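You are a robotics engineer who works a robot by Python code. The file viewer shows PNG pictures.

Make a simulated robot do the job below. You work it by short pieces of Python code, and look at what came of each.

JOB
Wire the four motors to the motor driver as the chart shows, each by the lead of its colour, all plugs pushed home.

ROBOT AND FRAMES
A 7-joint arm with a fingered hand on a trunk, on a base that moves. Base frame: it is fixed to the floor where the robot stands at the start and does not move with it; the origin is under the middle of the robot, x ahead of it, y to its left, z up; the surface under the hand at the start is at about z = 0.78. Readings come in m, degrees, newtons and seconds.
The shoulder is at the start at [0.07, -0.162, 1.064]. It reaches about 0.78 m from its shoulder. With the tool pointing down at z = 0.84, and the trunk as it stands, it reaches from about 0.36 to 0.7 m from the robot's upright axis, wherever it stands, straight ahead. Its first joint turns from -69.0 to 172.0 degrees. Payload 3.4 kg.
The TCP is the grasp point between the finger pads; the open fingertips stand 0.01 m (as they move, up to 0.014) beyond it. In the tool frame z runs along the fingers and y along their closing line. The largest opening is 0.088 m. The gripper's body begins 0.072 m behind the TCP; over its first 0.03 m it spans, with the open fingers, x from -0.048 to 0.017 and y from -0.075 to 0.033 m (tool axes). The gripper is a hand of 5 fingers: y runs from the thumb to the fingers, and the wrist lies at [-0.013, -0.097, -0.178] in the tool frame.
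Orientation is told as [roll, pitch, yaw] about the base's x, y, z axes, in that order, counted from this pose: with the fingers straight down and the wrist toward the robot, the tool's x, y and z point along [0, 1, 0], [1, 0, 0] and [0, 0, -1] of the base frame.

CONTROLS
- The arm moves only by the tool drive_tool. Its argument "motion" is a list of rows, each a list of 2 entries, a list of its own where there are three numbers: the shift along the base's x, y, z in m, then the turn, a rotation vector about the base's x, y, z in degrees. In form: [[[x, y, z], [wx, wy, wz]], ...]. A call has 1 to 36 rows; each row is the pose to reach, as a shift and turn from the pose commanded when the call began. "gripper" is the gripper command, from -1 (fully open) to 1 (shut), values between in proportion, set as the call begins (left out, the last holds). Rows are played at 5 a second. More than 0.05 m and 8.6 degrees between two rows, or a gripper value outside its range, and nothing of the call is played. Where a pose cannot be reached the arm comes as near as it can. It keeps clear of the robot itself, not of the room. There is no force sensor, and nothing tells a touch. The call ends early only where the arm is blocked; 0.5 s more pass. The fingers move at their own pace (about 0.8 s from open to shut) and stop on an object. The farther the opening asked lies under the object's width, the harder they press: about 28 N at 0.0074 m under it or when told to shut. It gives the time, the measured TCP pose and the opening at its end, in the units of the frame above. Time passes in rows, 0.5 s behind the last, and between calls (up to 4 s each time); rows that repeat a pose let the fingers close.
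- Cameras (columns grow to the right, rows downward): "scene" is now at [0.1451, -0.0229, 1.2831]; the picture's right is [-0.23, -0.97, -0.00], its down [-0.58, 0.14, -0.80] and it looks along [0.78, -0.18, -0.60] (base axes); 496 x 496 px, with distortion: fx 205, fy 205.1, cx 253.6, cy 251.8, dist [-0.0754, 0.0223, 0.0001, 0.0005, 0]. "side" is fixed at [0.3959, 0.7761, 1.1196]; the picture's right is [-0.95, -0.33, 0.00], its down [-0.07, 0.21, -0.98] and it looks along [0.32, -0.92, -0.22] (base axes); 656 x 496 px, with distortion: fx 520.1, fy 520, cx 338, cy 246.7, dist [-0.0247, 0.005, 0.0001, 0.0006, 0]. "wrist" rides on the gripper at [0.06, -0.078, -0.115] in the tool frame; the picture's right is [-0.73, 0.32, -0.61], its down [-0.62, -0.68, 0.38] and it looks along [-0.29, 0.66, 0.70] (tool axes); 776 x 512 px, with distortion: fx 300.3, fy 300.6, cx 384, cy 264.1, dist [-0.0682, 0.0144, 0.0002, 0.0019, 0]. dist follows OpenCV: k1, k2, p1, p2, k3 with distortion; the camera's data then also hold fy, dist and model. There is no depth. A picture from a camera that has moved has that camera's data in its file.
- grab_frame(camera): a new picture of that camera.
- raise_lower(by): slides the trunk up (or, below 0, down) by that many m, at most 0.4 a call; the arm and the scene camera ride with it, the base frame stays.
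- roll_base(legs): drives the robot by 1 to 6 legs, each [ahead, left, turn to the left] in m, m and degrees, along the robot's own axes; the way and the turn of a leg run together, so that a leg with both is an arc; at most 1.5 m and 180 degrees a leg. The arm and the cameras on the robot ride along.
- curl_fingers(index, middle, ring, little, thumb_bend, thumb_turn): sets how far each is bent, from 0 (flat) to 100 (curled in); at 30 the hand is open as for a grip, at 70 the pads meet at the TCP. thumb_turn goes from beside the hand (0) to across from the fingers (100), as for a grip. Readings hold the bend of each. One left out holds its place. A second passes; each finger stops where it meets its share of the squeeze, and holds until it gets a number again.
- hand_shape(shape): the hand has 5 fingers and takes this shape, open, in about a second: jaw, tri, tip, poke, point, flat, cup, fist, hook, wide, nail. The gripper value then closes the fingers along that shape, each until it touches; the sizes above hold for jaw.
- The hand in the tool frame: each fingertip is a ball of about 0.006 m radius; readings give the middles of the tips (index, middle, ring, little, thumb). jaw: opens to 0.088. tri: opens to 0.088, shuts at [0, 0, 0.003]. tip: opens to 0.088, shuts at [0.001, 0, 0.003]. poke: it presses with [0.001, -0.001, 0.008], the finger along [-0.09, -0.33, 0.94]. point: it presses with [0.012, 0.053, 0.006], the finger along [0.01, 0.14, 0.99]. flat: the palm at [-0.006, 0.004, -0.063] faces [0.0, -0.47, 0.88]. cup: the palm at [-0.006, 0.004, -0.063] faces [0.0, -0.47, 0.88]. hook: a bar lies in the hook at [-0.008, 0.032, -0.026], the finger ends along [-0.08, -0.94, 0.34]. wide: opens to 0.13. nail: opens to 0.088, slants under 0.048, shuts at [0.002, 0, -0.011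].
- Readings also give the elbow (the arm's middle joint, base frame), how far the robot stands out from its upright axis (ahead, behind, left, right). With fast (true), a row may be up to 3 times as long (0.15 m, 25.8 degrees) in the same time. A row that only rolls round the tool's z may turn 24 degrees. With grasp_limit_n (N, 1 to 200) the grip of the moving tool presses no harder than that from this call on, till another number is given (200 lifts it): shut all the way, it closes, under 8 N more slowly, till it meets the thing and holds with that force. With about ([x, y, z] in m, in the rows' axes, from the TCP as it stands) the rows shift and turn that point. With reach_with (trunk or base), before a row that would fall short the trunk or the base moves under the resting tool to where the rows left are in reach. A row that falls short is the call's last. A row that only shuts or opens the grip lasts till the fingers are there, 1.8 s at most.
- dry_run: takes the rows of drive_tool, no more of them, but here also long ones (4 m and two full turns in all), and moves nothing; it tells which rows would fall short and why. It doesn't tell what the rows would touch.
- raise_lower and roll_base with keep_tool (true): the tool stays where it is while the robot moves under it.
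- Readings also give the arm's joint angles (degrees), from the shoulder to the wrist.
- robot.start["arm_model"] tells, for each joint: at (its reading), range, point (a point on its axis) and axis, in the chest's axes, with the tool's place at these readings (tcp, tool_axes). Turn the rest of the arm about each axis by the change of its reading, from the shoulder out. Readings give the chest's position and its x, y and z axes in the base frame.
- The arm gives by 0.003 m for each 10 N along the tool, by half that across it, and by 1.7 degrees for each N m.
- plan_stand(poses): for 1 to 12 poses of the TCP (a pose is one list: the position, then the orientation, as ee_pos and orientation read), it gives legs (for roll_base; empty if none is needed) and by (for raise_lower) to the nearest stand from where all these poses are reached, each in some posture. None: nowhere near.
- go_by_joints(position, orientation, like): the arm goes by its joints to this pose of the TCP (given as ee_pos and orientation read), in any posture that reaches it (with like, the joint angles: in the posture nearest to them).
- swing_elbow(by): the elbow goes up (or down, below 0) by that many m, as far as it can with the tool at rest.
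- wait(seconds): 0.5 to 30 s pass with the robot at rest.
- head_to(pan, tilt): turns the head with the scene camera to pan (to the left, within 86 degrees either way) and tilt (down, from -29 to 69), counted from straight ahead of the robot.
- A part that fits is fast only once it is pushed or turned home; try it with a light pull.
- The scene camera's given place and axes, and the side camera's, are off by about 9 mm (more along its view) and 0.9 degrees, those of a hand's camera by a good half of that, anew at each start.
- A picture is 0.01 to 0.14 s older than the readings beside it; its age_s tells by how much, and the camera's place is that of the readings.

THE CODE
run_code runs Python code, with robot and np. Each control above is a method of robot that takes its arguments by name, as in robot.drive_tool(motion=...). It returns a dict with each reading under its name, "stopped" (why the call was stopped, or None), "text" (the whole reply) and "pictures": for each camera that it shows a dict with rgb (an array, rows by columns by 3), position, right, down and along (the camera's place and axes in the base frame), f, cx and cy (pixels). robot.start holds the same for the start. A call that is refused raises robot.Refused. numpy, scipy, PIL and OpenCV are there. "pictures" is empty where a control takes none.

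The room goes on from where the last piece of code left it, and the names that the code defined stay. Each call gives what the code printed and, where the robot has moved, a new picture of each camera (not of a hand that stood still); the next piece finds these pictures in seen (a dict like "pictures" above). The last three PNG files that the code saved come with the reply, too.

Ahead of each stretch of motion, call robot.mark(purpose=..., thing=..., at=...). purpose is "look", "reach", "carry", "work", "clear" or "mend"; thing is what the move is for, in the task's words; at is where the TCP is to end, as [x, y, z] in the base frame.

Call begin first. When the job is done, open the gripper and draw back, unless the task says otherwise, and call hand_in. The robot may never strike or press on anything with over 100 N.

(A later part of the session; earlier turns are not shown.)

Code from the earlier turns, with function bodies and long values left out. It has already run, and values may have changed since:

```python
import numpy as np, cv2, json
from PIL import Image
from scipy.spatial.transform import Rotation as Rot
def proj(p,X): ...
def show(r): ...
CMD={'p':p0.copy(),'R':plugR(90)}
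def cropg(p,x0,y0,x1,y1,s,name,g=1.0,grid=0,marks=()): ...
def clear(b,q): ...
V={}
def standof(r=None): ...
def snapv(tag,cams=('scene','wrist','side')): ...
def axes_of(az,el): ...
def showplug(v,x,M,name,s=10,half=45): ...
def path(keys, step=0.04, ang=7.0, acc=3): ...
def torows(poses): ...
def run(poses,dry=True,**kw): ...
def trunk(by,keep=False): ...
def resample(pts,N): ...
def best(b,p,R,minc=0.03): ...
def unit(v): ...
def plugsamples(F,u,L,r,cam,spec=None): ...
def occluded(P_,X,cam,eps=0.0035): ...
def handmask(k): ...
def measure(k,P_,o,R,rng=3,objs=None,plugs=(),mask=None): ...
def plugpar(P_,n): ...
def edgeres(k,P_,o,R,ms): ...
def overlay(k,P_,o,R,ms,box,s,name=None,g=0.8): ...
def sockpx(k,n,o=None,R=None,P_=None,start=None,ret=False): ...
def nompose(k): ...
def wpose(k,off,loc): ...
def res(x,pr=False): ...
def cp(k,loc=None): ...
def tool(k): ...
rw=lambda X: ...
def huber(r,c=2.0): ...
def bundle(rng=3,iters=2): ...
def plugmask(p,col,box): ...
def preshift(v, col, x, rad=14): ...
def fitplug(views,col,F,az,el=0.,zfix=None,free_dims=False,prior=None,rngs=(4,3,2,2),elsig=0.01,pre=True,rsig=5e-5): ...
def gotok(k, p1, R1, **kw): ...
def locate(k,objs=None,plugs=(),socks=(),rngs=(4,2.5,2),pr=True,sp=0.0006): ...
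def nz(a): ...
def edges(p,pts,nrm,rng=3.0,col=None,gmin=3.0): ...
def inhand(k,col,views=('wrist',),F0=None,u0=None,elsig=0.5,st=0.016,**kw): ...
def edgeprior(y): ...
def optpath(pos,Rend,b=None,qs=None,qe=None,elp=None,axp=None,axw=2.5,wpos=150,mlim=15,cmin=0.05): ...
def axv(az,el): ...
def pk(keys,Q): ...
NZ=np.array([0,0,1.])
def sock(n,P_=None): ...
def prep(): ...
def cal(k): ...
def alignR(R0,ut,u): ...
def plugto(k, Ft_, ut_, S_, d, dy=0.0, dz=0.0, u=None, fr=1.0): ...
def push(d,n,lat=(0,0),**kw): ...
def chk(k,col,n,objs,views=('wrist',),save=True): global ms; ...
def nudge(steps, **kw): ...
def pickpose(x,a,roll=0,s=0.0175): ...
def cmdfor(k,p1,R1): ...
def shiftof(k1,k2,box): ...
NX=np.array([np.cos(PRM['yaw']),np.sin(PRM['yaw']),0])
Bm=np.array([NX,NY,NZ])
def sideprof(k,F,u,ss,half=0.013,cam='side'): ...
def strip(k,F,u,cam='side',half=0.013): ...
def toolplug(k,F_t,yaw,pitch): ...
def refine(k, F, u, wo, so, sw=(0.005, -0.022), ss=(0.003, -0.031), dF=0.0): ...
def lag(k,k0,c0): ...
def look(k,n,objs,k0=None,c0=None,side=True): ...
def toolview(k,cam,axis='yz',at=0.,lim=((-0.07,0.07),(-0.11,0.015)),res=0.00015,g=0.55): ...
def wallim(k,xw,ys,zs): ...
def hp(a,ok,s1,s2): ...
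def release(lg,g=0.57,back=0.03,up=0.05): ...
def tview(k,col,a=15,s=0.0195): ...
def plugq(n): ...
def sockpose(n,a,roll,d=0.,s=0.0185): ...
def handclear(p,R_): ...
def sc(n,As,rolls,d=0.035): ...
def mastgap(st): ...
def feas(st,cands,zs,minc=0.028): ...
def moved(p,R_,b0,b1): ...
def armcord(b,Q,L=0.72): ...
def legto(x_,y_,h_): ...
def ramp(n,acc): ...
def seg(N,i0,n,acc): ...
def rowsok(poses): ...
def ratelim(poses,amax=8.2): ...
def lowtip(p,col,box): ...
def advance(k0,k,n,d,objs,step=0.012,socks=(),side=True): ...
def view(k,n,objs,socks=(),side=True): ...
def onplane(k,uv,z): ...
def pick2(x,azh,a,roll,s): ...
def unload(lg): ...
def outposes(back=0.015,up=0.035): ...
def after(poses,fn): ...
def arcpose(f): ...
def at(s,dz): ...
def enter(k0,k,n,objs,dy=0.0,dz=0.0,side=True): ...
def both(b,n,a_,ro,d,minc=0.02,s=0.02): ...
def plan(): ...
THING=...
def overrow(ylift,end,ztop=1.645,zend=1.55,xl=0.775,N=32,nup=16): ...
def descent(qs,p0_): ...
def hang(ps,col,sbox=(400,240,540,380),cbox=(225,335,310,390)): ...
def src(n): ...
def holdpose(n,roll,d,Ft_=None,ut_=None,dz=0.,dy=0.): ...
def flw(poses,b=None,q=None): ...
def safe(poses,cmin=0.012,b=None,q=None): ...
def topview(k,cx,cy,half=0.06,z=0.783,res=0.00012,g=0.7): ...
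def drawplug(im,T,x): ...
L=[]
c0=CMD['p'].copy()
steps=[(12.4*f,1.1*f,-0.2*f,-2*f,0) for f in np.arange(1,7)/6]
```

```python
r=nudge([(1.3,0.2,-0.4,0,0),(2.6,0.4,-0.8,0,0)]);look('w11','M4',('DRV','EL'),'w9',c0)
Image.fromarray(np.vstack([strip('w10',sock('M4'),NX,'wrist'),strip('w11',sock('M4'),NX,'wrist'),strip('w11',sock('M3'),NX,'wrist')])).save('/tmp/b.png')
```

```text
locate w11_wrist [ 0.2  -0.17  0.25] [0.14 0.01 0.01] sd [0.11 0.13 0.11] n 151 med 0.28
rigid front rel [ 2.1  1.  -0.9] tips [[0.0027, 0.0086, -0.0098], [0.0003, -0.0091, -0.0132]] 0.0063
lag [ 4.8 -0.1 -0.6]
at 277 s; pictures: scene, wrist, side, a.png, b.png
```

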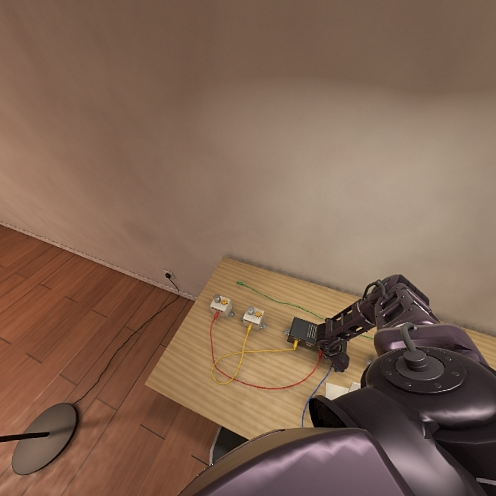

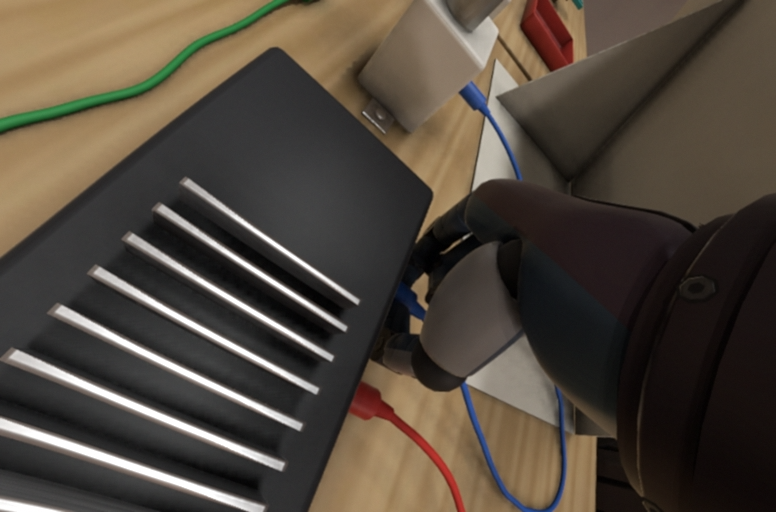

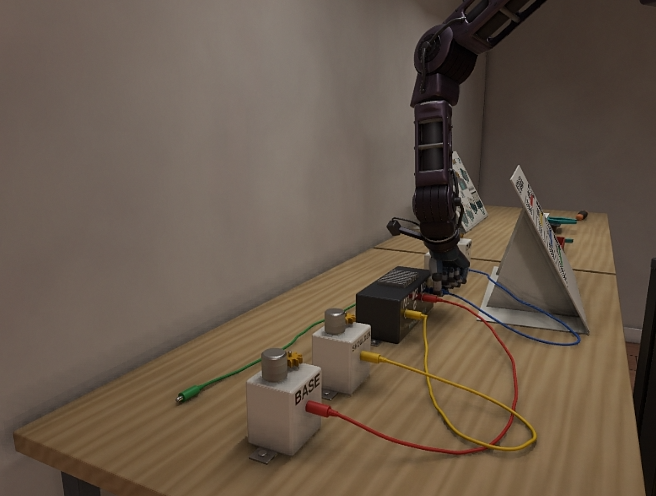

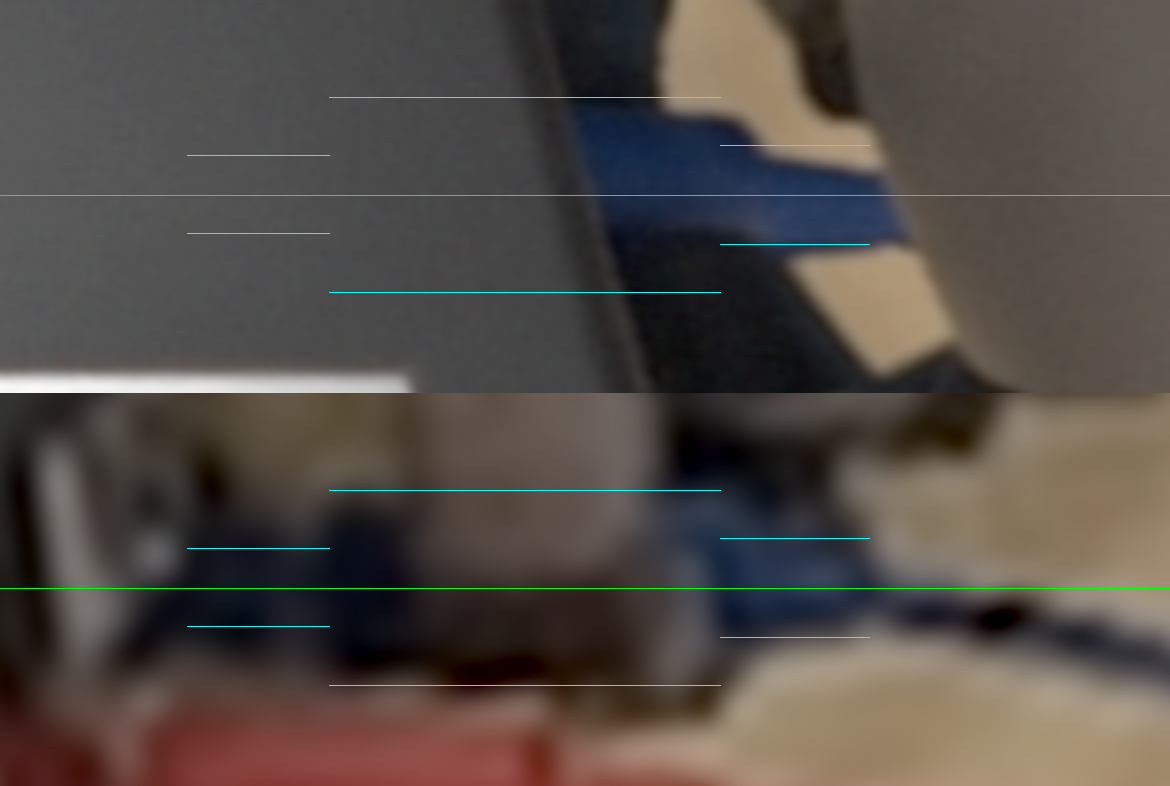

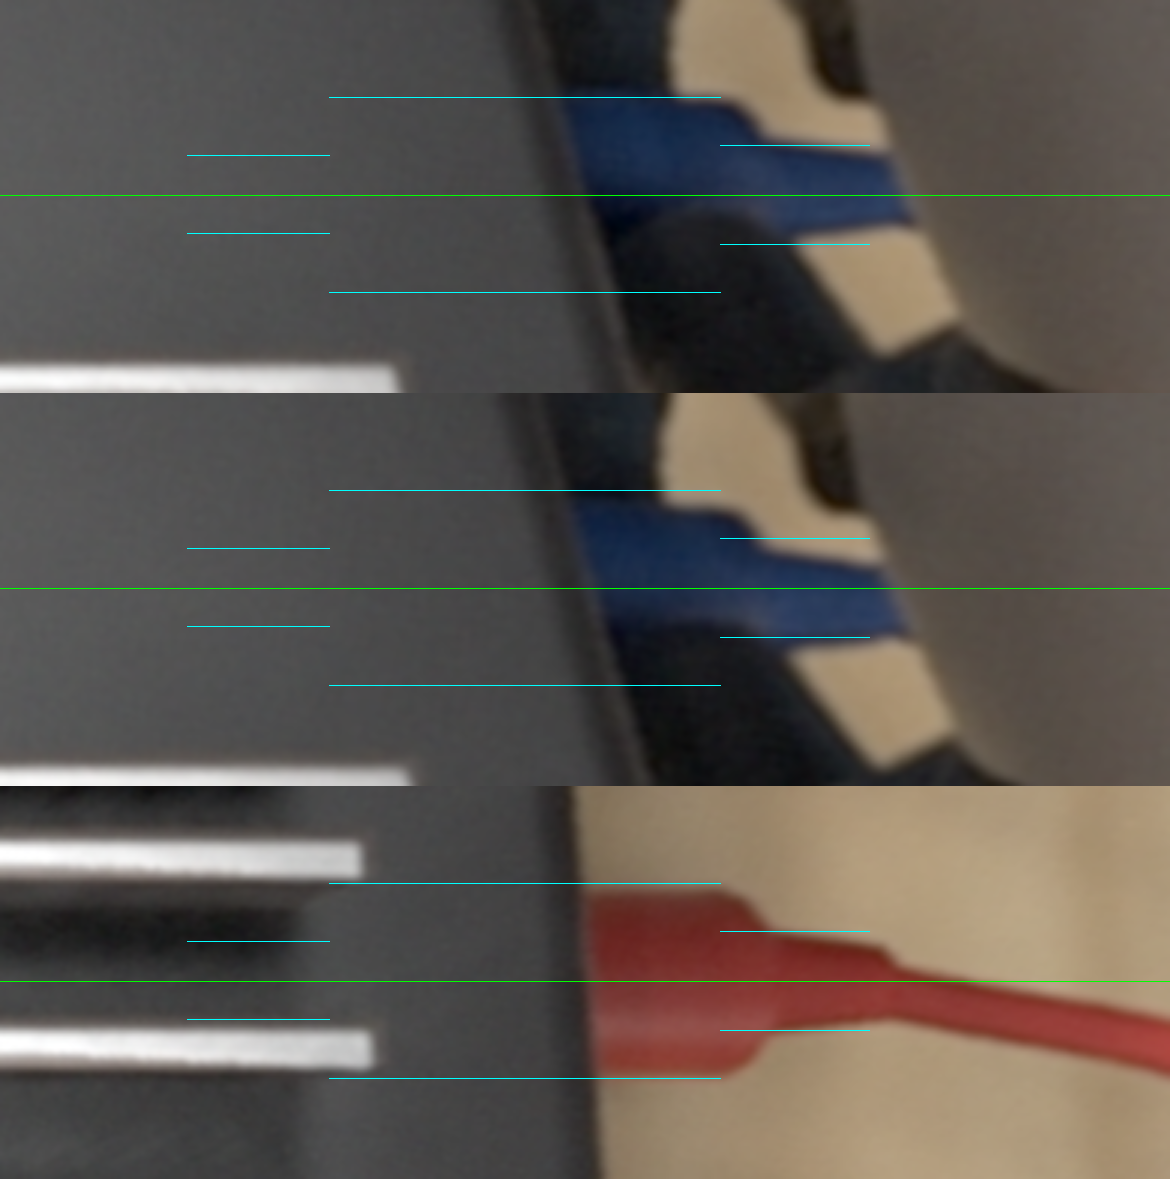

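```python
for k in ['y1','y2','y3','y4','y5','y6','y7','y8','y20','u1','u2','u3','u5','u6']:
    rd=V[k+'_wrist']['rd'];print(k,rd['time_s'],rd['ee_pos'],rd['orientation'],rd['joint angles'],rd['robot x, y, heading'],rd['chest position'][2])
xg=plugq('gL');print(xg,np.degrees(xg[3]))
b=standof()
for a_ in (-12,-8,-4,0):
    print(a_,[[(lambda w:None if w is None else round(w[0]))(best((*b[:3],cz),*pickpose(xg,a_,ro,0.021))) for ro in (-5,0,5)] for cz in (1.05,1.1,1.15,1.2,1.25,1.3)])
print('CL')
for a_ in (-14,-11,-8,-5):
    print(a_,[[both((*b[:3],cz),'CL',a_,ro,0.018,minc=0.0,s=0.0215) for ro in (-15,-8,0,8)] for cz in (1.26,1.32,1.38)])
print('M2')
for a_ in (-5,0,6,12):
    print(a_,[[both((*b[:3],cz),'M2',a_,ro,0.028,s=0.021) for ro in (0,5)] for cz in (1.32,1.38,1.43)])
```

```text
y1 143.3 [0.8757, 0.2864, 0.8154] [15.0, -4.8, -5.3] [75.1, 47.6, -101.4, 66.3, -138.7, 43.5, -81.2] [0.1528, 0.1504, 39.4] 1.1498
y2 144.8 [0.8952, 0.2871, 0.775] [15.2, -5.4, -6.8] [69.9, 40.4, -101.1, 49.9, -136.7, 35.3, -83.4] [0.1527, 0.1504, 39.5] 1.148
y3 145.8 [0.8977, 0.2843, 0.7749] [15.3, -5.0, -7.1] [69.9, 40.7, -101.1, 49.9, -136.1, 35.1, -83.8] [0.1529, 0.1504, 39.4] 1.148
y4 152.1 [0.8378, 0.255, 1.2231] [37.2, -4.5, -12.0] [77.4, 69.8, -92.8, 98.2, -149.3, 45.4, -59.6] [0.1528, 0.1504, 39.4] 1.4464
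y5 154.8 [0.8312, 0.0879, 1.2225] [37.2, -4.5, -11.7] [77.5, 69.8, -92.8, 98.1, -149.1, 45.4, -59.7] [0.1446, -0.0201, 40.1] 1.4454
y6 161.1 [0.4645, 0.1289, 1.55] [121.3, 9.1, 81.2] [83.5, 76.9, -77.6, 128.6, -154.1, -36.9, 11.9] [0.1446, -0.0202, 40.1] 1.4414
y7 170.5 [0.4616, 0.3511, 1.0525] [97.9, 61.1, 49.3] [62.9, 23.9, -117.4, 75.4, -138.9, -14.4, -8.7] [0.1446, -0.0202, 40.1] 1.444
y8 175.2 [0.5195, 0.1498, 0.8158] [13.8, 24.9, -96.8] [46.4, 9.6, -120.2, 52.1, -120.3, 54.6, 34.8] [0.1446, -0.0202, 40.1] 1.4454
y20 197.8 [0.547, -0.042, 0.8123] [12.4, 15.0, -99.6] [39.5, 34.8, -113.4, 70.3, -130.6, 58.4, 32.5] [0.1445, -0.0202, 40.1] 1.4465
u1 207.1 [0.7992, 0.1329, 0.8103] [-2.0, -0.1, -6.5] [74.6, 32.5, -119.4, 59.9, -130.0, 52.8, -75.5] [0.1446, -0.0202, 40.1] 1.2379
u2 208.3 [0.7988, 0.1313, 0.7747] [-1.9, -0.2, -6.1] [69.0, 28.6, -119.1, 50.5, -130.2, 47.6, -76.3] [0.1446, -0.0202, 40.1] 1.2366
u3 214.8 [0.7931, 0.1067, 1.0912] [17.6, -0.1, -6.1] [81.4, 54.2, -115.6, 87.5, -144.8, 46.8, -60.0] [0.1446, -0.0201, 40.1] 1.4424
u5 222.0 [0.4643, 0.0946, 1.5506] [67.1, 21.7, 44.5] [122.7, 80.9, -76.0, 129.1, -48.8, 61.4, -88.9] [0.1446, -0.0202, 40.1] 1.4461
u6 230.1 [0.4558, 0.1432, 1.4435] [67.1, 21.9, 44.2] [119.6, 75.5, -82.7, 134.3, -60.2, 50.3, -82.6] [0.1446, -0.0202, 40.1] 1.3783
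[0.7874 0.2636 0.7866 1.3604] 77.94565181688618
-12 [[10, 10, 10], [13, 13, 13], [None, None, None], [None, None, None], [None, None, None], [None, None, None]]
-8 [[12, 12, 13], [14, 16, 16], [18, 16, None], [None, None, None], [None, None, None], [None, None, None]]
-4 [[13, 15, 15], [16, 17, 19], [20, 21, 22], [None, None, None], [None, None, None], [None, None, None]]
0 [[14, 17, 17], [18, 19, 21], [21, 23, 24], [20, None, None], [None, None, None], [None, None, None]]
CL
-14 [[(33, 9), None, None, (19, 11)], [(37, 9), (45, 10), (53, 11), (52, 11)], [(34, 9), (37, 10), (36, 11), (31, 11)]]
-11 [[(34, 9), None, (25, 11), (13, 11)], [(38, 9), (46, 10), (50, 11), (51, 11)], [(38, 9), (41, 10), (40, 11), (35, 11)]]
-8 [[(36, 9), None, (14, 10), (29, 10)], [(38, 9), (42, 10), (45, 10), (49, 10)], [(42, 9), (44, 10), (43, 10), (39, 10)]]
-5 [[(30, 10), None, (6, 10), (20, 10)], [(36, 10), (34, 10), (35, 10), (43, 9)], [(43, 10), (46, 8), (46, 7), (42, 6)]]
M2
-5 [[(12, 133), (14, 120)], [(16, 133), (18, 121)], [(20, 132), (23, 121)]]
0 [[(10, 127), (12, 119)], [(14, 127), (16, 119)], [(19, 126), (21, 115)]]
6 [[(9, 126), (10, 113)], [(13, 126), (15, 113)], [(17, 125), (20, 113)]]
12 [[(6, 126), (8, 111)], [(10, 120), (13, 111)], [(15, 119), (17, 107)]]
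at 277 s; pictures: none, as the robot has not moved
```

```python
b=standof()
for cz in (1.15,1.17,1.19):
    print(cz,[(lambda w:None if w is None else (round(w[0]),w[1].round(0).tolist()))(best((*b[:3],cz),*pickpose(xg,-2,ro,0.022))) for ro in (-3,0)])
DZ=b[3]-1.16
pg,Rg=pickpose(xg,-2,-1.5,0.022);ph=pg+NZ*(0.038+DZ)
print(pg,ph,DZ)
sv=dict(CMD);CMD['p']=CMD['p']-Bm.T@np.array([0.0063,0.0008,-0.0005])
po=outposes(back=0.012,up=0.04)
def rest():
    pos=resample([po[-1][0]+[-0.002,0.01,0.04],(0.55,-0.10,0.96),(0.63,0.02,1.03),(0.72,0.15,1.07),ph],9)
    keys,Q=optpath(pos,Rg,b=b,wpos=300,cmin=0.05);pk(keys,Q);return path(keys,step=0.045,ang=7.8,acc=3)
poses=po+after(po,rest);print(len(poses),rowsok(poses),safe(poses,0.02))
CMD.update(sv)
print(clear((*b[:3],1.16),flw(poses)[-1][0]))
```

```text
1.15 [(21, [79.0, 12.0, -123.0, 40.0, -115.0, 60.0, -79.0]), (22, [79.0, 12.0, -124.0, 38.0, -110.0, 59.0, -83.0])]
1.17 [(23, [75.0, 10.0, -123.0, 33.0, -115.0, 58.0, -81.0]), (24, [75.0, 9.0, -123.0, 30.0, -109.0, 57.0, -86.0])]
1.19 [(19, [71.0, 5.0, -127.0, 21.0, -108.0, 53.0, -86.0]), None]
[0.7831 0.2396 0.7755] [0.7831 0.2396 1.082 ] 0.2685000000000002
[ 0.518 -0.166  0.894] [  51.   62. -120.   94. -106.   59.    0.] az,el [ -7. -11.]
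[ 0.539 -0.121  0.944] [  63.   65. -122.  100. -100.   63.  -11.] az,el [  0. -15.]
[ 0.566 -0.073  0.98 ] [  72.   65. -123.  101.  -96.   66.  -21.] az,el [ 11. -16.]
[ 0.599 -0.024  1.009] [  80.   61. -124.   99.  -94.   66.  -32.] az,el [ 23. -13.]
[0.635 0.027 1.033] [  86.   54. -125.   94.  -93.   66.  -42.] az,el [35. -8.]
[0.671 0.079 1.052] [  89.   46. -126.   87.  -94.   66.  -52.] az,el [47. -4.]
[0.708 0.133 1.066] [  91.   35. -127.   77.  -96.   66.  -61.] az,el [59. -1.]
[0.745 0.186 1.076] [  90.   24. -129.   63. -100.   64.  -70.] az,el [71. -0.]
[0.783 0.24  1.082] [  86.   13. -132.   46. -106.   59.  -78.] az,el [82. -0.]
chart clearance (0.067, 'hand') 2 end q [  79.   17. -112.   46. -122.   67.  -82.] min margin 5 err 0.05
21 (np.float64(0.04352305560942609), np.float64(7.537683120098911)) True
(0.097, 'upper')
at 277 s; pictures: none, as the robot has not moved
```

```python
r=unload((6.3,0.8,-0.5))
po=outposes(back=0.012,up=0.04)
poses=po+after(po,rest)
if safe(poses,0.02) and robot.dry_run(motion=torows(poses))['text'].startswith('every row'):
    r=run(poses[:4],gripper=0.56,dry=False)
    snapv('g0');ms=locate('g0',('DRV','EL'))
    Image.fromarray(np.vstack([strip('g0',sock('M4'),NX,'wrist'),strip('g0',sock('M3'),NX,'wrist')])).save('/tmp/a.png')
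    THING='green lead'
    robot.mark(purpose='reach',thing=THING,at=[float(v) for v in pg])
    r=run(poses[4:],gripper=0.5);show(r)
```

```text
[ 0.518 -0.166  0.894] [  51.   62. -120.   94. -107.   59.    1.] az,el [ -7. -10.]
[ 0.539 -0.121  0.944] [  62.   65. -122.  100. -101.   63.  -10.] az,el [  0. -15.]
[ 0.566 -0.073  0.98 ] [  72.   65. -123.  102.  -97.   65.  -21.] az,el [ 11. -16.]
[ 0.599 -0.024  1.009] [  80.   61. -124.  100.  -94.   66.  -31.] az,el [ 23. -13.]
[0.635 0.027 1.033] [  86.   55. -125.   95.  -94.   66.  -41.] az,el [35. -8.]
[0.671 0.079 1.052] [  89.   46. -126.   87.  -94.   66.  -51.] az,el [47. -4.]
[0.708 0.133 1.066] [  91.   35. -127.   77.  -96.   66.  -61.] az,el [59. -1.]
[0.745 0.186 1.076] [  90.   25. -129.   64. -100.   64.  -69.] az,el [71. -0.]
[0.783 0.24  1.082] [  86.   13. -132.   46. -106.   59.  -78.] az,el [82. -0.]
chart clearance (0.067, 'hand') 2 end q [  79.   17. -112.   47. -122.   67.  -81.] min margin 5 err 0.05
locate g0_wrist [-0.05 -0.17  0.56] [ 0.12  0.01 -0.  ] sd [0.13 0.12 0.13] n 202 med 0.27
stopped None
time_s 283.6
ee_pos [0.7844, 0.2373, 1.0825]
orientation [-2.1, -1.7, -12.1]
gripper_width 0.0219
bend [71.0, 93.0, 95.0, 96.0, 50.0, 100.0]
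fingertips [[0.0015, 0.0173, -0.0099], [-0.0067, -0.0028, -0.0391], [-0.0209, -0.0068, -0.0473], [-0.0291, -0.0071, -0.0524], [0.0012, -0.0184, -0.0122]]
joint angles [82.7, 16.3, -121.1, 48.7, -116.1, 64.2, -78.0]
elbow [0.5754, 0.0445, 1.379]
robot x, y, heading [0.1446, -0.0201, 40.1]
chest position [0.1498, -0.0186, 1.4315]
at 284 s; pictures: scene, wrist, side, a.png
```

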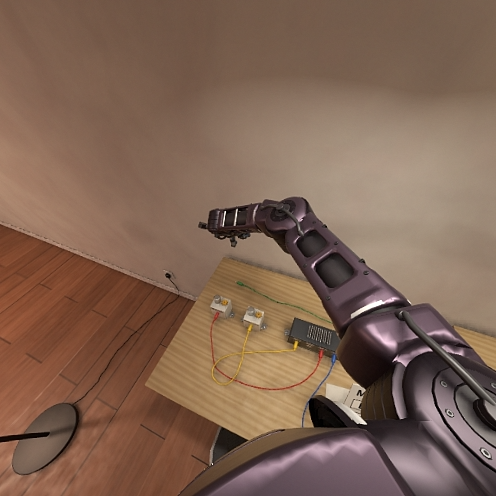

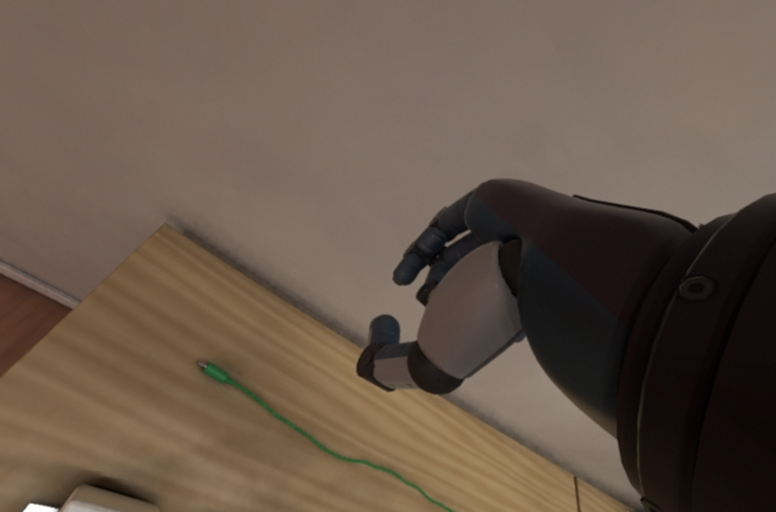

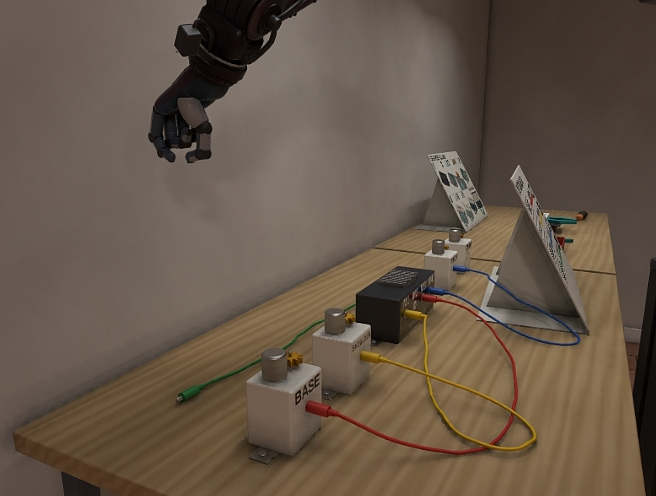

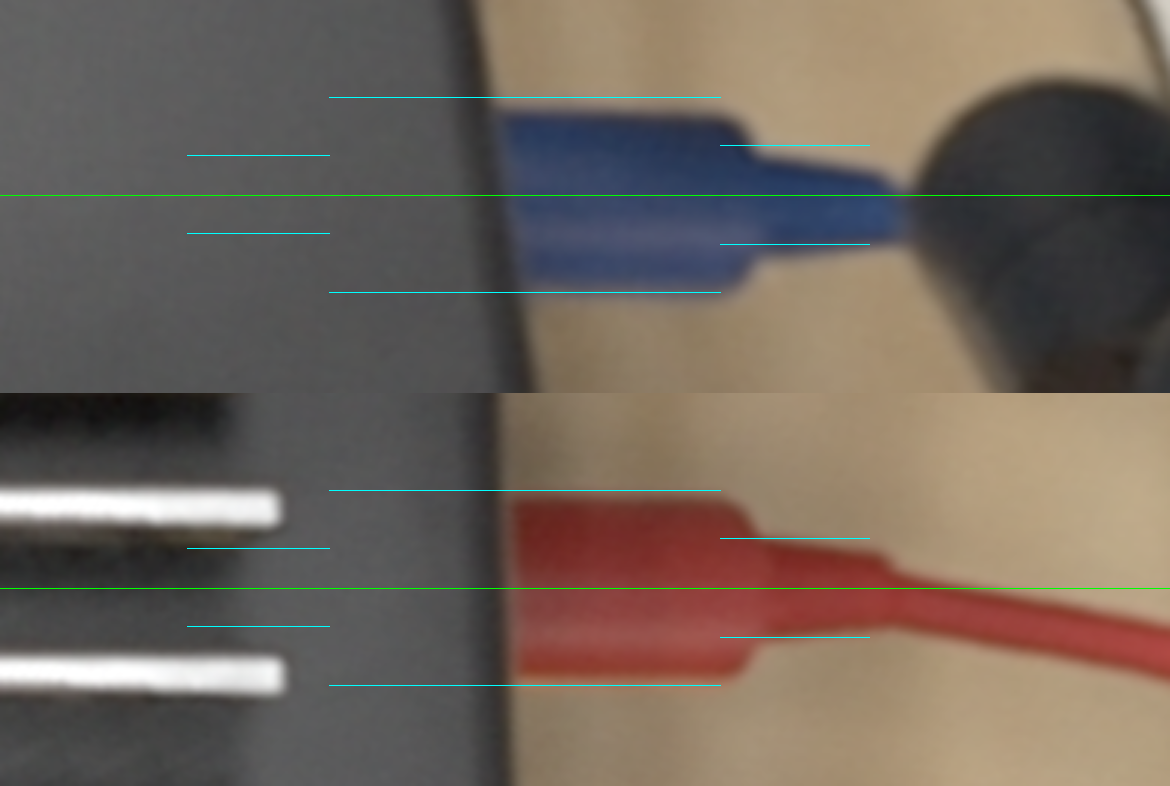

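```python
r=trunk(-0.268);show(r);print(clear(standof(),np.array(r['joint angles'])))
snapv('g1')
xg1,M,rm=fitplug(['g1_wrist'],'green',xg[:3],xg[3],0.,zfix=0.7865);print(xg1,np.degrees(xg1[3]),rm);showplug('g1_wrist',xg1,M[0],'/tmp/a.png',s=6,half=60)
t,Rt=tool('g1');print(t,CMD['p'])
```

```text
stopped None
time_s 287.2
ee_pos [0.7844, 0.237, 0.8152]
orientation [-2.1, -1.7, -12.1]
gripper_width 0.0219
bend [71.0, 93.0, 95.0, 96.0, 50.0, 100.0]
fingertips [[0.0015, 0.0173, -0.0099], [-0.0067, -0.0028, -0.0391], [-0.0209, -0.0068, -0.0473], [-0.0291, -0.0071, -0.0524], [0.0012, -0.0184, -0.0122]]
joint angles [82.5, 16.6, -120.3, 48.7, -116.7, 64.6, -78.2]
elbow [0.5768, 0.0403, 1.1114]
robot x, y, heading [0.1446, -0.0202, 40.1]
chest position [0.1476, -0.0196, 1.1629]
(0.102, 'upper')
[0.7882 0.2637 0.7865 1.3636 0.001  0.026  0.0065] 78.12677768693688 [0.19]
[0.7841 0.2376 0.8153] [0.7831 0.2396 0.814 ]
at 287 s; pictures: scene, wrist, side, a.png
```

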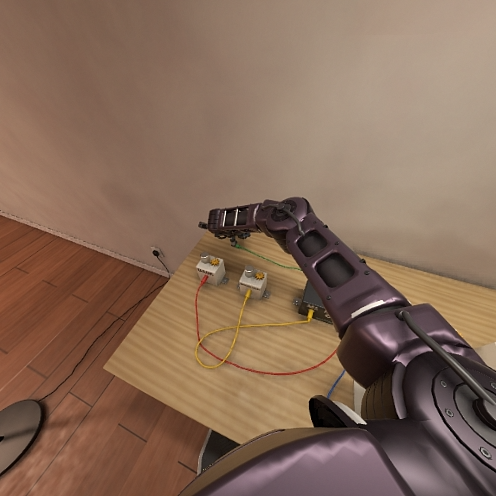

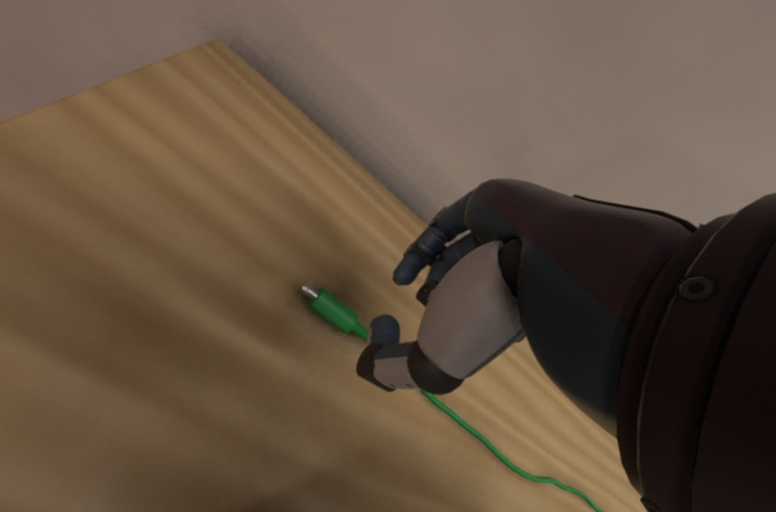

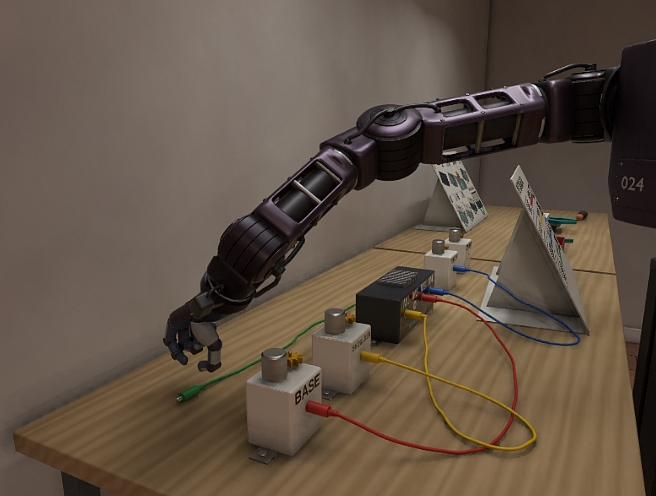

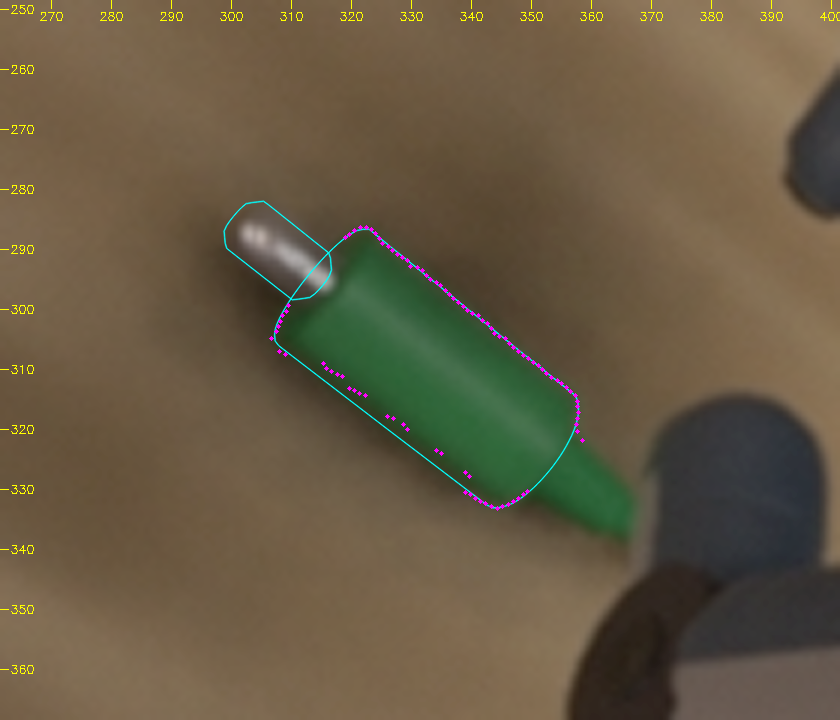

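```python
pg,Rg=pickpose(xg1,-2,-1.2,0.0208);pg=pg-NZ*0.0014
pc,Rc=cmdfor('g1',pg,Rg)
poses=[(pc+NZ*d,Rc) for d in (0.034,0.023,0.012,0.004,0.0)]
if safe(poses):
    r=run(poses);show(r)
    snapv('g2')
    xg2,M,rm=fitplug(['g2_wrist'],'green',xg1[:3],xg1[3],0.,zfix=0.7865);print(xg2,np.degrees(xg2[3]),rm);showplug('g2_wrist',xg2,M[0],'/tmp/a.png',s=6,half=70)
    t,Rt=tool('g2');ub=axes_of(xg2[3],0)[0];nb=np.cross(NZ,ub)
    for i in (0,4): P=t+Rt@np.array(r['fingertips'][i]);print((P-xg2[:3])@np.array([ub,nb,NZ]).T*1000)
```

```text
chart clearance (0.102, 'upper') 0 end q [  75.   11. -119.   34. -115.   59.  -83.] min margin 18 err 0.0
stopped None
time_s 288.4
ee_pos [0.7857, 0.2417, 0.7752]
orientation [-1.8, -0.9, -12.1]
gripper_width 0.0224
bend [71.0, 93.0, 95.0, 96.0, 50.0, 100.0]
fingertips [[0.0013, 0.0172, -0.0111], [-0.0067, -0.0028, -0.0391], [-0.0209, -0.0068, -0.0473], [-0.0291, -0.0071, -0.0524], [0.0012, -0.0184, -0.0122]]
joint angles [75.7, 11.3, -119.3, 35.2, -115.5, 59.2, -82.8]
elbow [0.5542, 0.064, 1.0728]
robot x, y, heading [0.1446, -0.0202, 40.1]
chest position [0.1471, -0.0198, 1.1631]
[0.7882 0.2636 0.7865 1.3617 0.0049 0.026  0.0065] 78.0213388872667 [0.21]
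[-20.3504 -18.0704   0.2252]
[-20.3502  17.5429   0.7425]
at 288 s; pictures: scene, wrist, side, a.png
```

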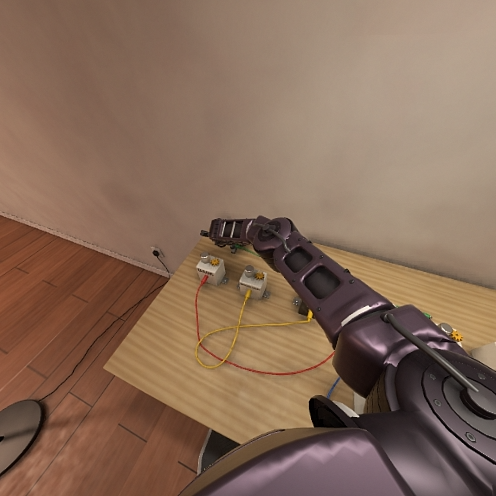

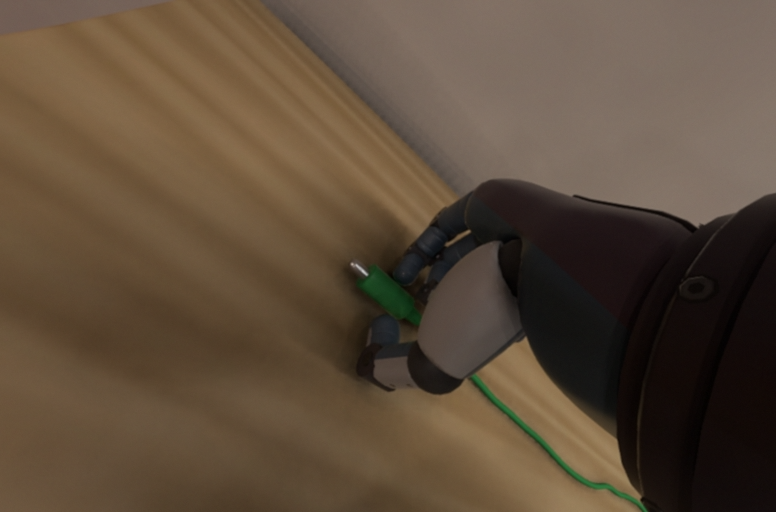

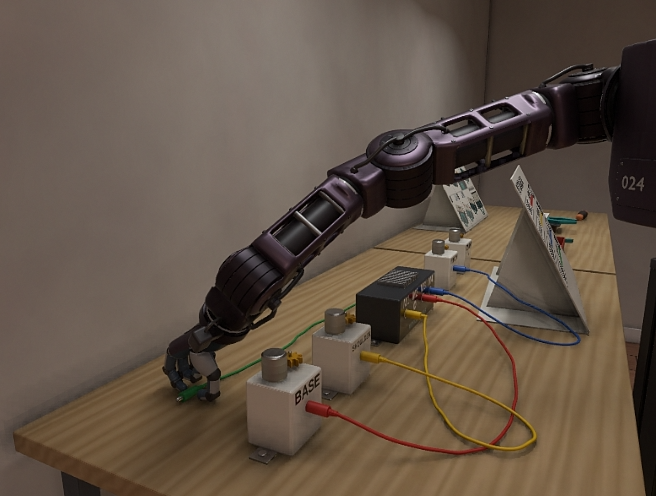

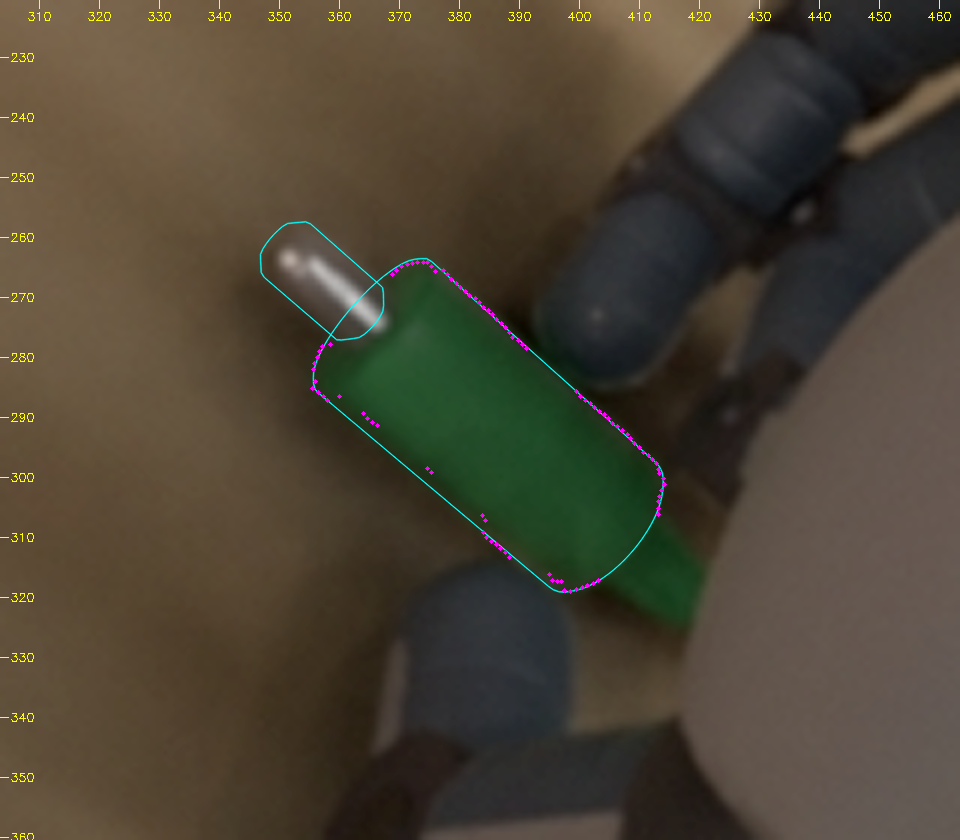

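```python
p1=CMD['p'].copy();R1=CMD['R'].copy();d=-ub*0.0016-NZ*0.0004
r=run([(p1+d*f,R1) for f in (0.7,1.0,1.0,1.0,1.0)],gripper=1,grasp_limit_n=5);print(r['gripper_width'],r['fingertips'][0],r['fingertips'][4])
if r['gripper_width']>0.006:
    robot.mark(purpose='carry',thing=THING,at=[float(v) for v in sockpose('CL',-5,-5,0,0.021)[0]])
    p1=CMD['p'].copy()
    poses=[(p1+NZ*z-ub*s,Rot.from_rotvec(-nb*e,degrees=True).as_matrix()@R1) for z,s,e in ((0.004,0,0),(0.011,0.0005,0),(0.019,0.001,0.5),(0.028,0.003,2),(0.039,0.006,5),(0.05,0.011,9),(0.058,0.016,13),(0.062,0.02,16))]
    r=run(poses,grasp_limit_n=11);show(r)
snapv('g3')
x,M,F_,u_=inhand('g3','green',('wrist','side'),(0.0235,0,-0.012),(1,0,-0.04),elsig=0.05);showplug('g3_wrist',x,M[0],'/tmp/a.png',s=6,half=70)
```

```text
0.0104 [0.0031, 0.0093, -0.0113] [0.0014, -0.012, -0.0119]
stopped None
time_s 291.8
ee_pos [0.7796, 0.2185, 0.834]
orientation [14.2, -1.0, -12.3]
gripper_width 0.0077
bend [74.0, 100.0, 100.0, 100.0, 50.0, 100.0]
fingertips [[0.0029, 0.0082, -0.0103], [-0.0074, -0.002, -0.0485], [-0.0211, -0.0046, -0.0545], [-0.0313, -0.0041, -0.0593], [0.0014, -0.012, -0.0119]]
joint angles [87.1, 31.8, -120.3, 74.2, -130.9, 57.9, -55.8]
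elbow [0.6079, -0.0316, 1.1341]
robot x, y, heading [0.1446, -0.0201, 40.1]
chest position [0.1494, -0.0204, 1.1636]
g3 ('wrist', 'side') F [0.7824 0.2384 0.85  ] az,el [81.1 15.8] | tool F [ 0.0228 -0.0012 -0.0106] yaw,pitch [-3.  -1.7] pinch at 0.0203 [-0.0001 -0.01  ] [0.08, 0.15] r 0.00652
at 292 s; pictures: scene, wrist, side, a.png
```

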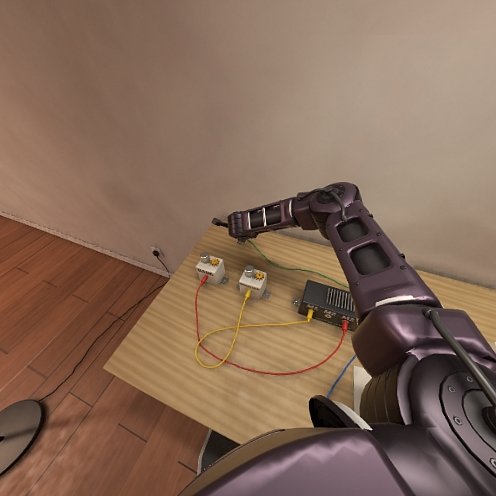

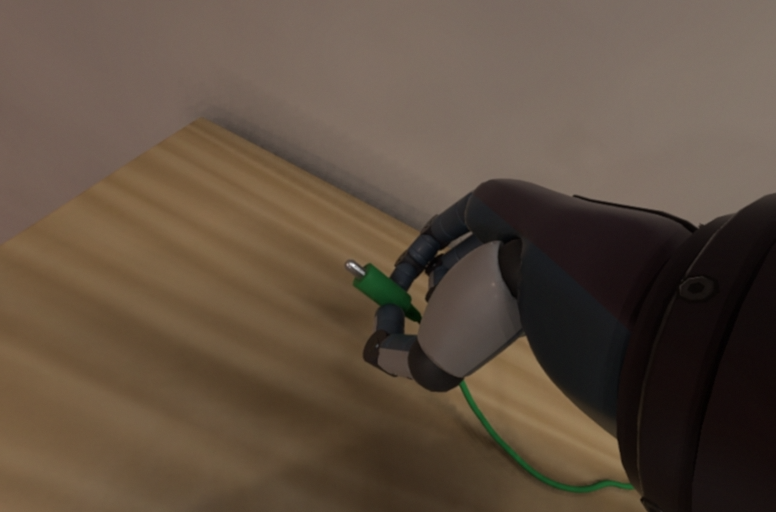

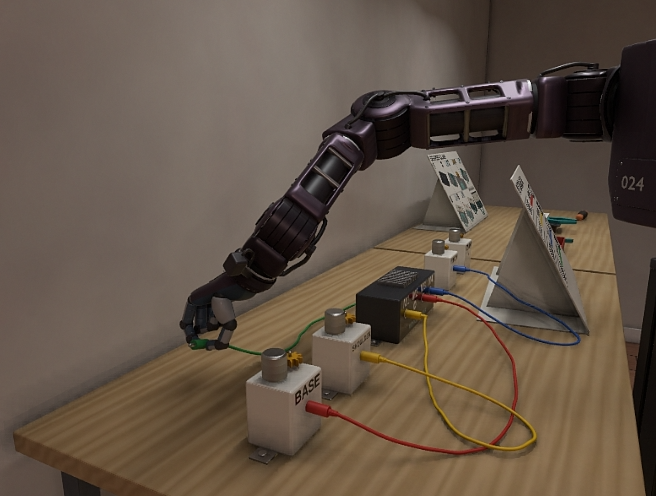

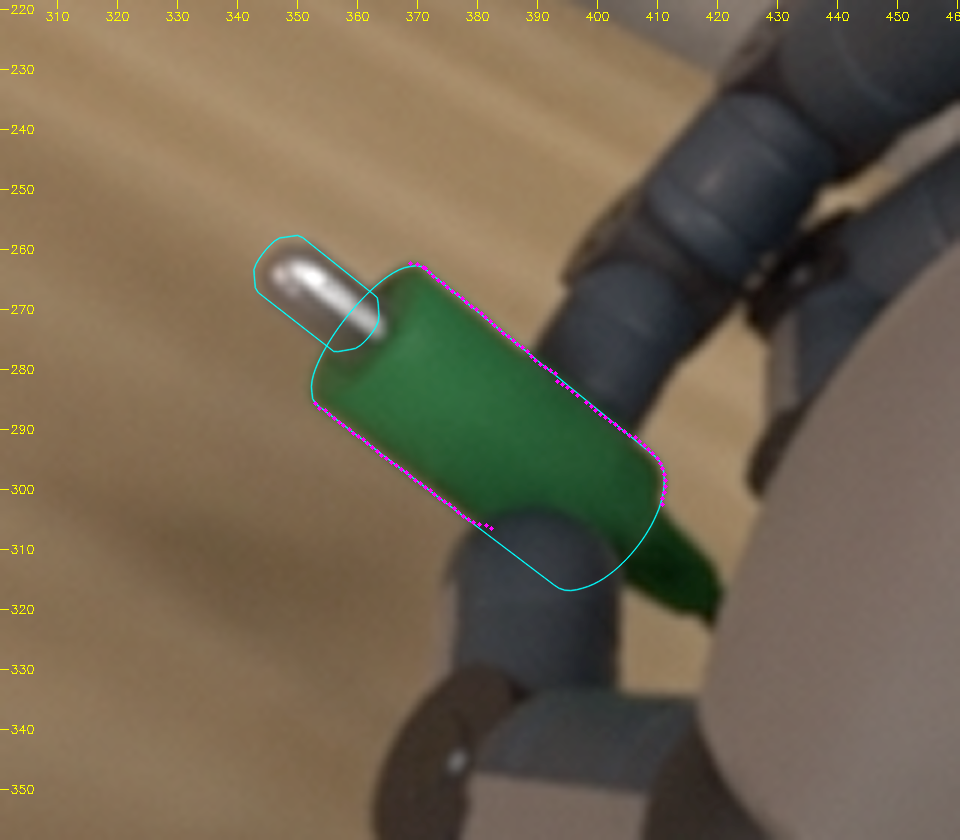

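```python
Ft,UP=F_,u_
r=trunk(0.28);show(r)
ps=snapv('g4')
keysO,QO=overrow(0.08,(0.457,0.072),ztop=1.645,zend=1.55)
print(rowsok(keysO));safe(keysO);print(robot.dry_run(motion=torows(keysO))['text'][:400])
```

```text
stopped None
time_s 295.9
ee_pos [0.7815, 0.2204, 1.1128]
orientation [14.1, -1.0, -12.3]
gripper_width 0.0068
bend [74.0, 100.0, 100.0, 100.0, 50.0, 100.0]
fingertips [[0.0029, 0.0082, -0.0103], [-0.0074, -0.002, -0.0485], [-0.0209, -0.0031, -0.0553], [-0.0313, -0.0041, -0.0593], [0.0022, -0.0113, -0.0121]]
joint angles [88.2, 31.5, -121.8, 74.3, -129.9, 57.3, -55.5]
elbow [0.6059, -0.0291, 1.4168]
robot x, y, heading [0.1446, -0.0202, 40.1]
chest position [0.15, -0.0199, 1.4417]
[0.778 0.214 1.142] [  89.   41. -116.   81. -128.   49.  -60.] az,el [82. 25.]
[0.777 0.174 1.257] [  98.   60. -109.   97. -121.   45.  -66.] az,el [81. 39.]
[0.776 0.127 1.38 ] [ 108.   74. -101.  106. -113.   47.  -72.] az,el [81. 53.]
[0.775 0.088 1.502] [ 118.   80.  -94.  107. -106.   50.  -76.] az,el [84. 64.]
[0.768 0.08  1.618] [ 127.   76.  -88.  100. -101.   53.  -78.] az,el [100.  73.]
[0.731 0.079 1.645] [131.  76. -86. 100. -93.  58. -81.] az,el [98. 74.]
[0.665 0.077 1.645] [134.  78. -84. 106. -80.  63. -83.] az,el [94. 73.]
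[0.592 0.075 1.645] [136.  80. -81. 112. -68.  64. -84.] az,el [96. 73.]
[0.52  0.074 1.641] [137.  81. -79. 118. -56.  63. -86.] az,el [102.  74.]
[0.473 0.072 1.586] [135.  84. -81. 126. -47.  63. -89.] az,el [97. 67.]
[0.457 0.072 1.55 ] [131.  85. -84. 129. -42.  63. -92.] az,el [92. 63.]
(np.float64(0.04375956944433047), np.float64(5.91694314998868)) [None, None, None, 0.33, 0.23, 0.23, 0.22, 0.22, 0.22, 0.24, 0.23]
(np.float64(0.04375956944433047), np.float64(5.91694314998868))
chart clearance (0.342, 'upper') 0 end q [136.  85. -88. 129. -42.  63. -93.] min margin 15 err 0.03
every row is in reach
fingertips at the last pose, as now bent (base frame): [[0.472, 0.072, 1.553], [0.496, 0.039, 1.561], [0.5, 0.028, 1.551], [0.502, 0.019, 1.545], [0.461, 0.057, 1.56]]
at 296 s; pictures: scene, wrist, side
```

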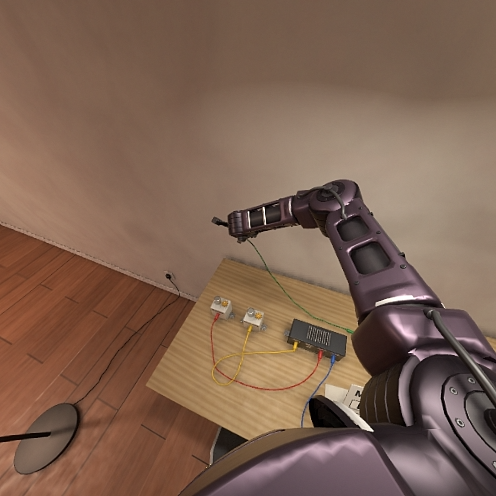

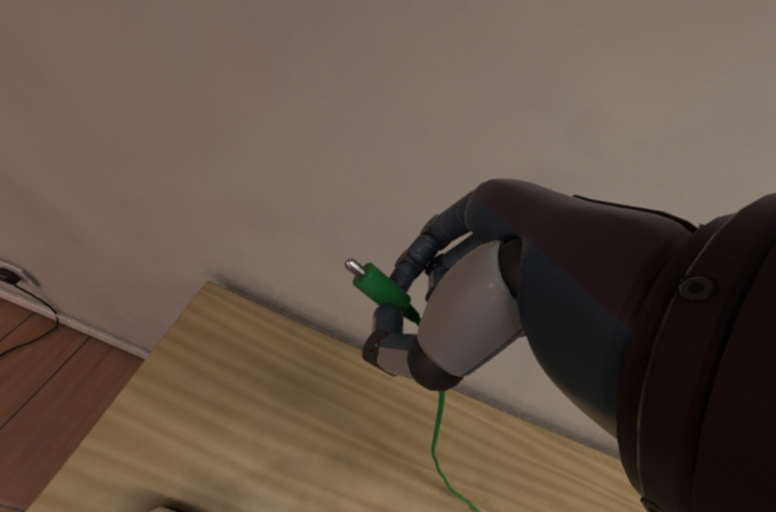

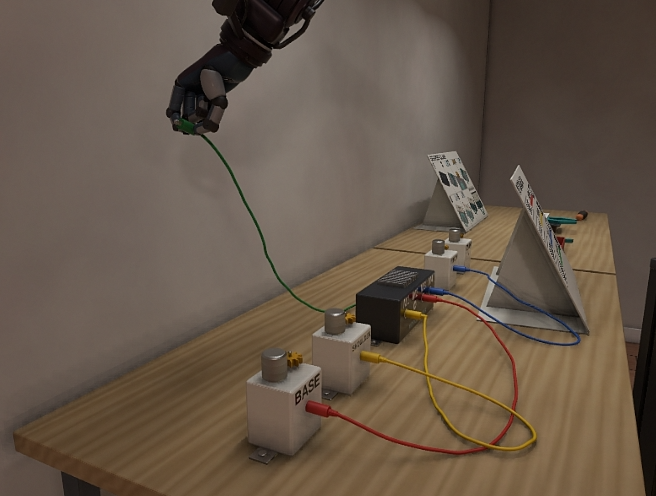

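```python
robot.mark(purpose='carry',thing=THING,at=[float(v) for v in keysO[-1][0]])
r=run(keysO);show(r)
ps=snapv('g5')
cropg(ps['scene'],170,220,370,420,5,'/tmp/a.png',g=0.8,grid=10);cropg(ps['side'],360,150,580,450,4,'/tmp/b.png',g=0.8,grid=20)
x,M,F_,u_=inhand('g5','green',('wrist',),Ft,UP,elsig=0.05);showplug('g5_wrist',x,M[0],'/tmp/c.png',s=5,half=60)
```

```text
stopped None
time_s 303.3
ee_pos [0.4604, 0.0697, 1.5505]
orientation [69.2, 22.9, 47.1]
gripper_width 0.0069
bend [75.0, 100.0, 100.0, 100.0, 50.0, 100.0]
fingertips [[0.0035, 0.0075, -0.0112], [-0.0074, -0.002, -0.0485], [-0.0209, -0.0031, -0.0553], [-0.0313, -0.0041, -0.0593], [0.0033, -0.0126, -0.0121]]
joint angles [126.8, 85.1, -79.3, 128.8, -42.5, 63.5, -93.1]
elbow [0.5274, -0.3063, 1.4795]
robot x, y, heading [0.1446, -0.0202, 40.1]
chest position [0.1496, -0.0218, 1.4425]
g5 ('wrist',) F [0.4682 0.0742 1.5753] az,el [85.6 65.3] | tool F [ 0.024  -0.0017 -0.0125] yaw,pitch [-2.9 -5.7] pinch at 0.0216 [-0.0006 -0.0103] [0.19] r 0.00651
at 305 s; pictures: scene, wrist, side, a.png, b.png, c.png
```

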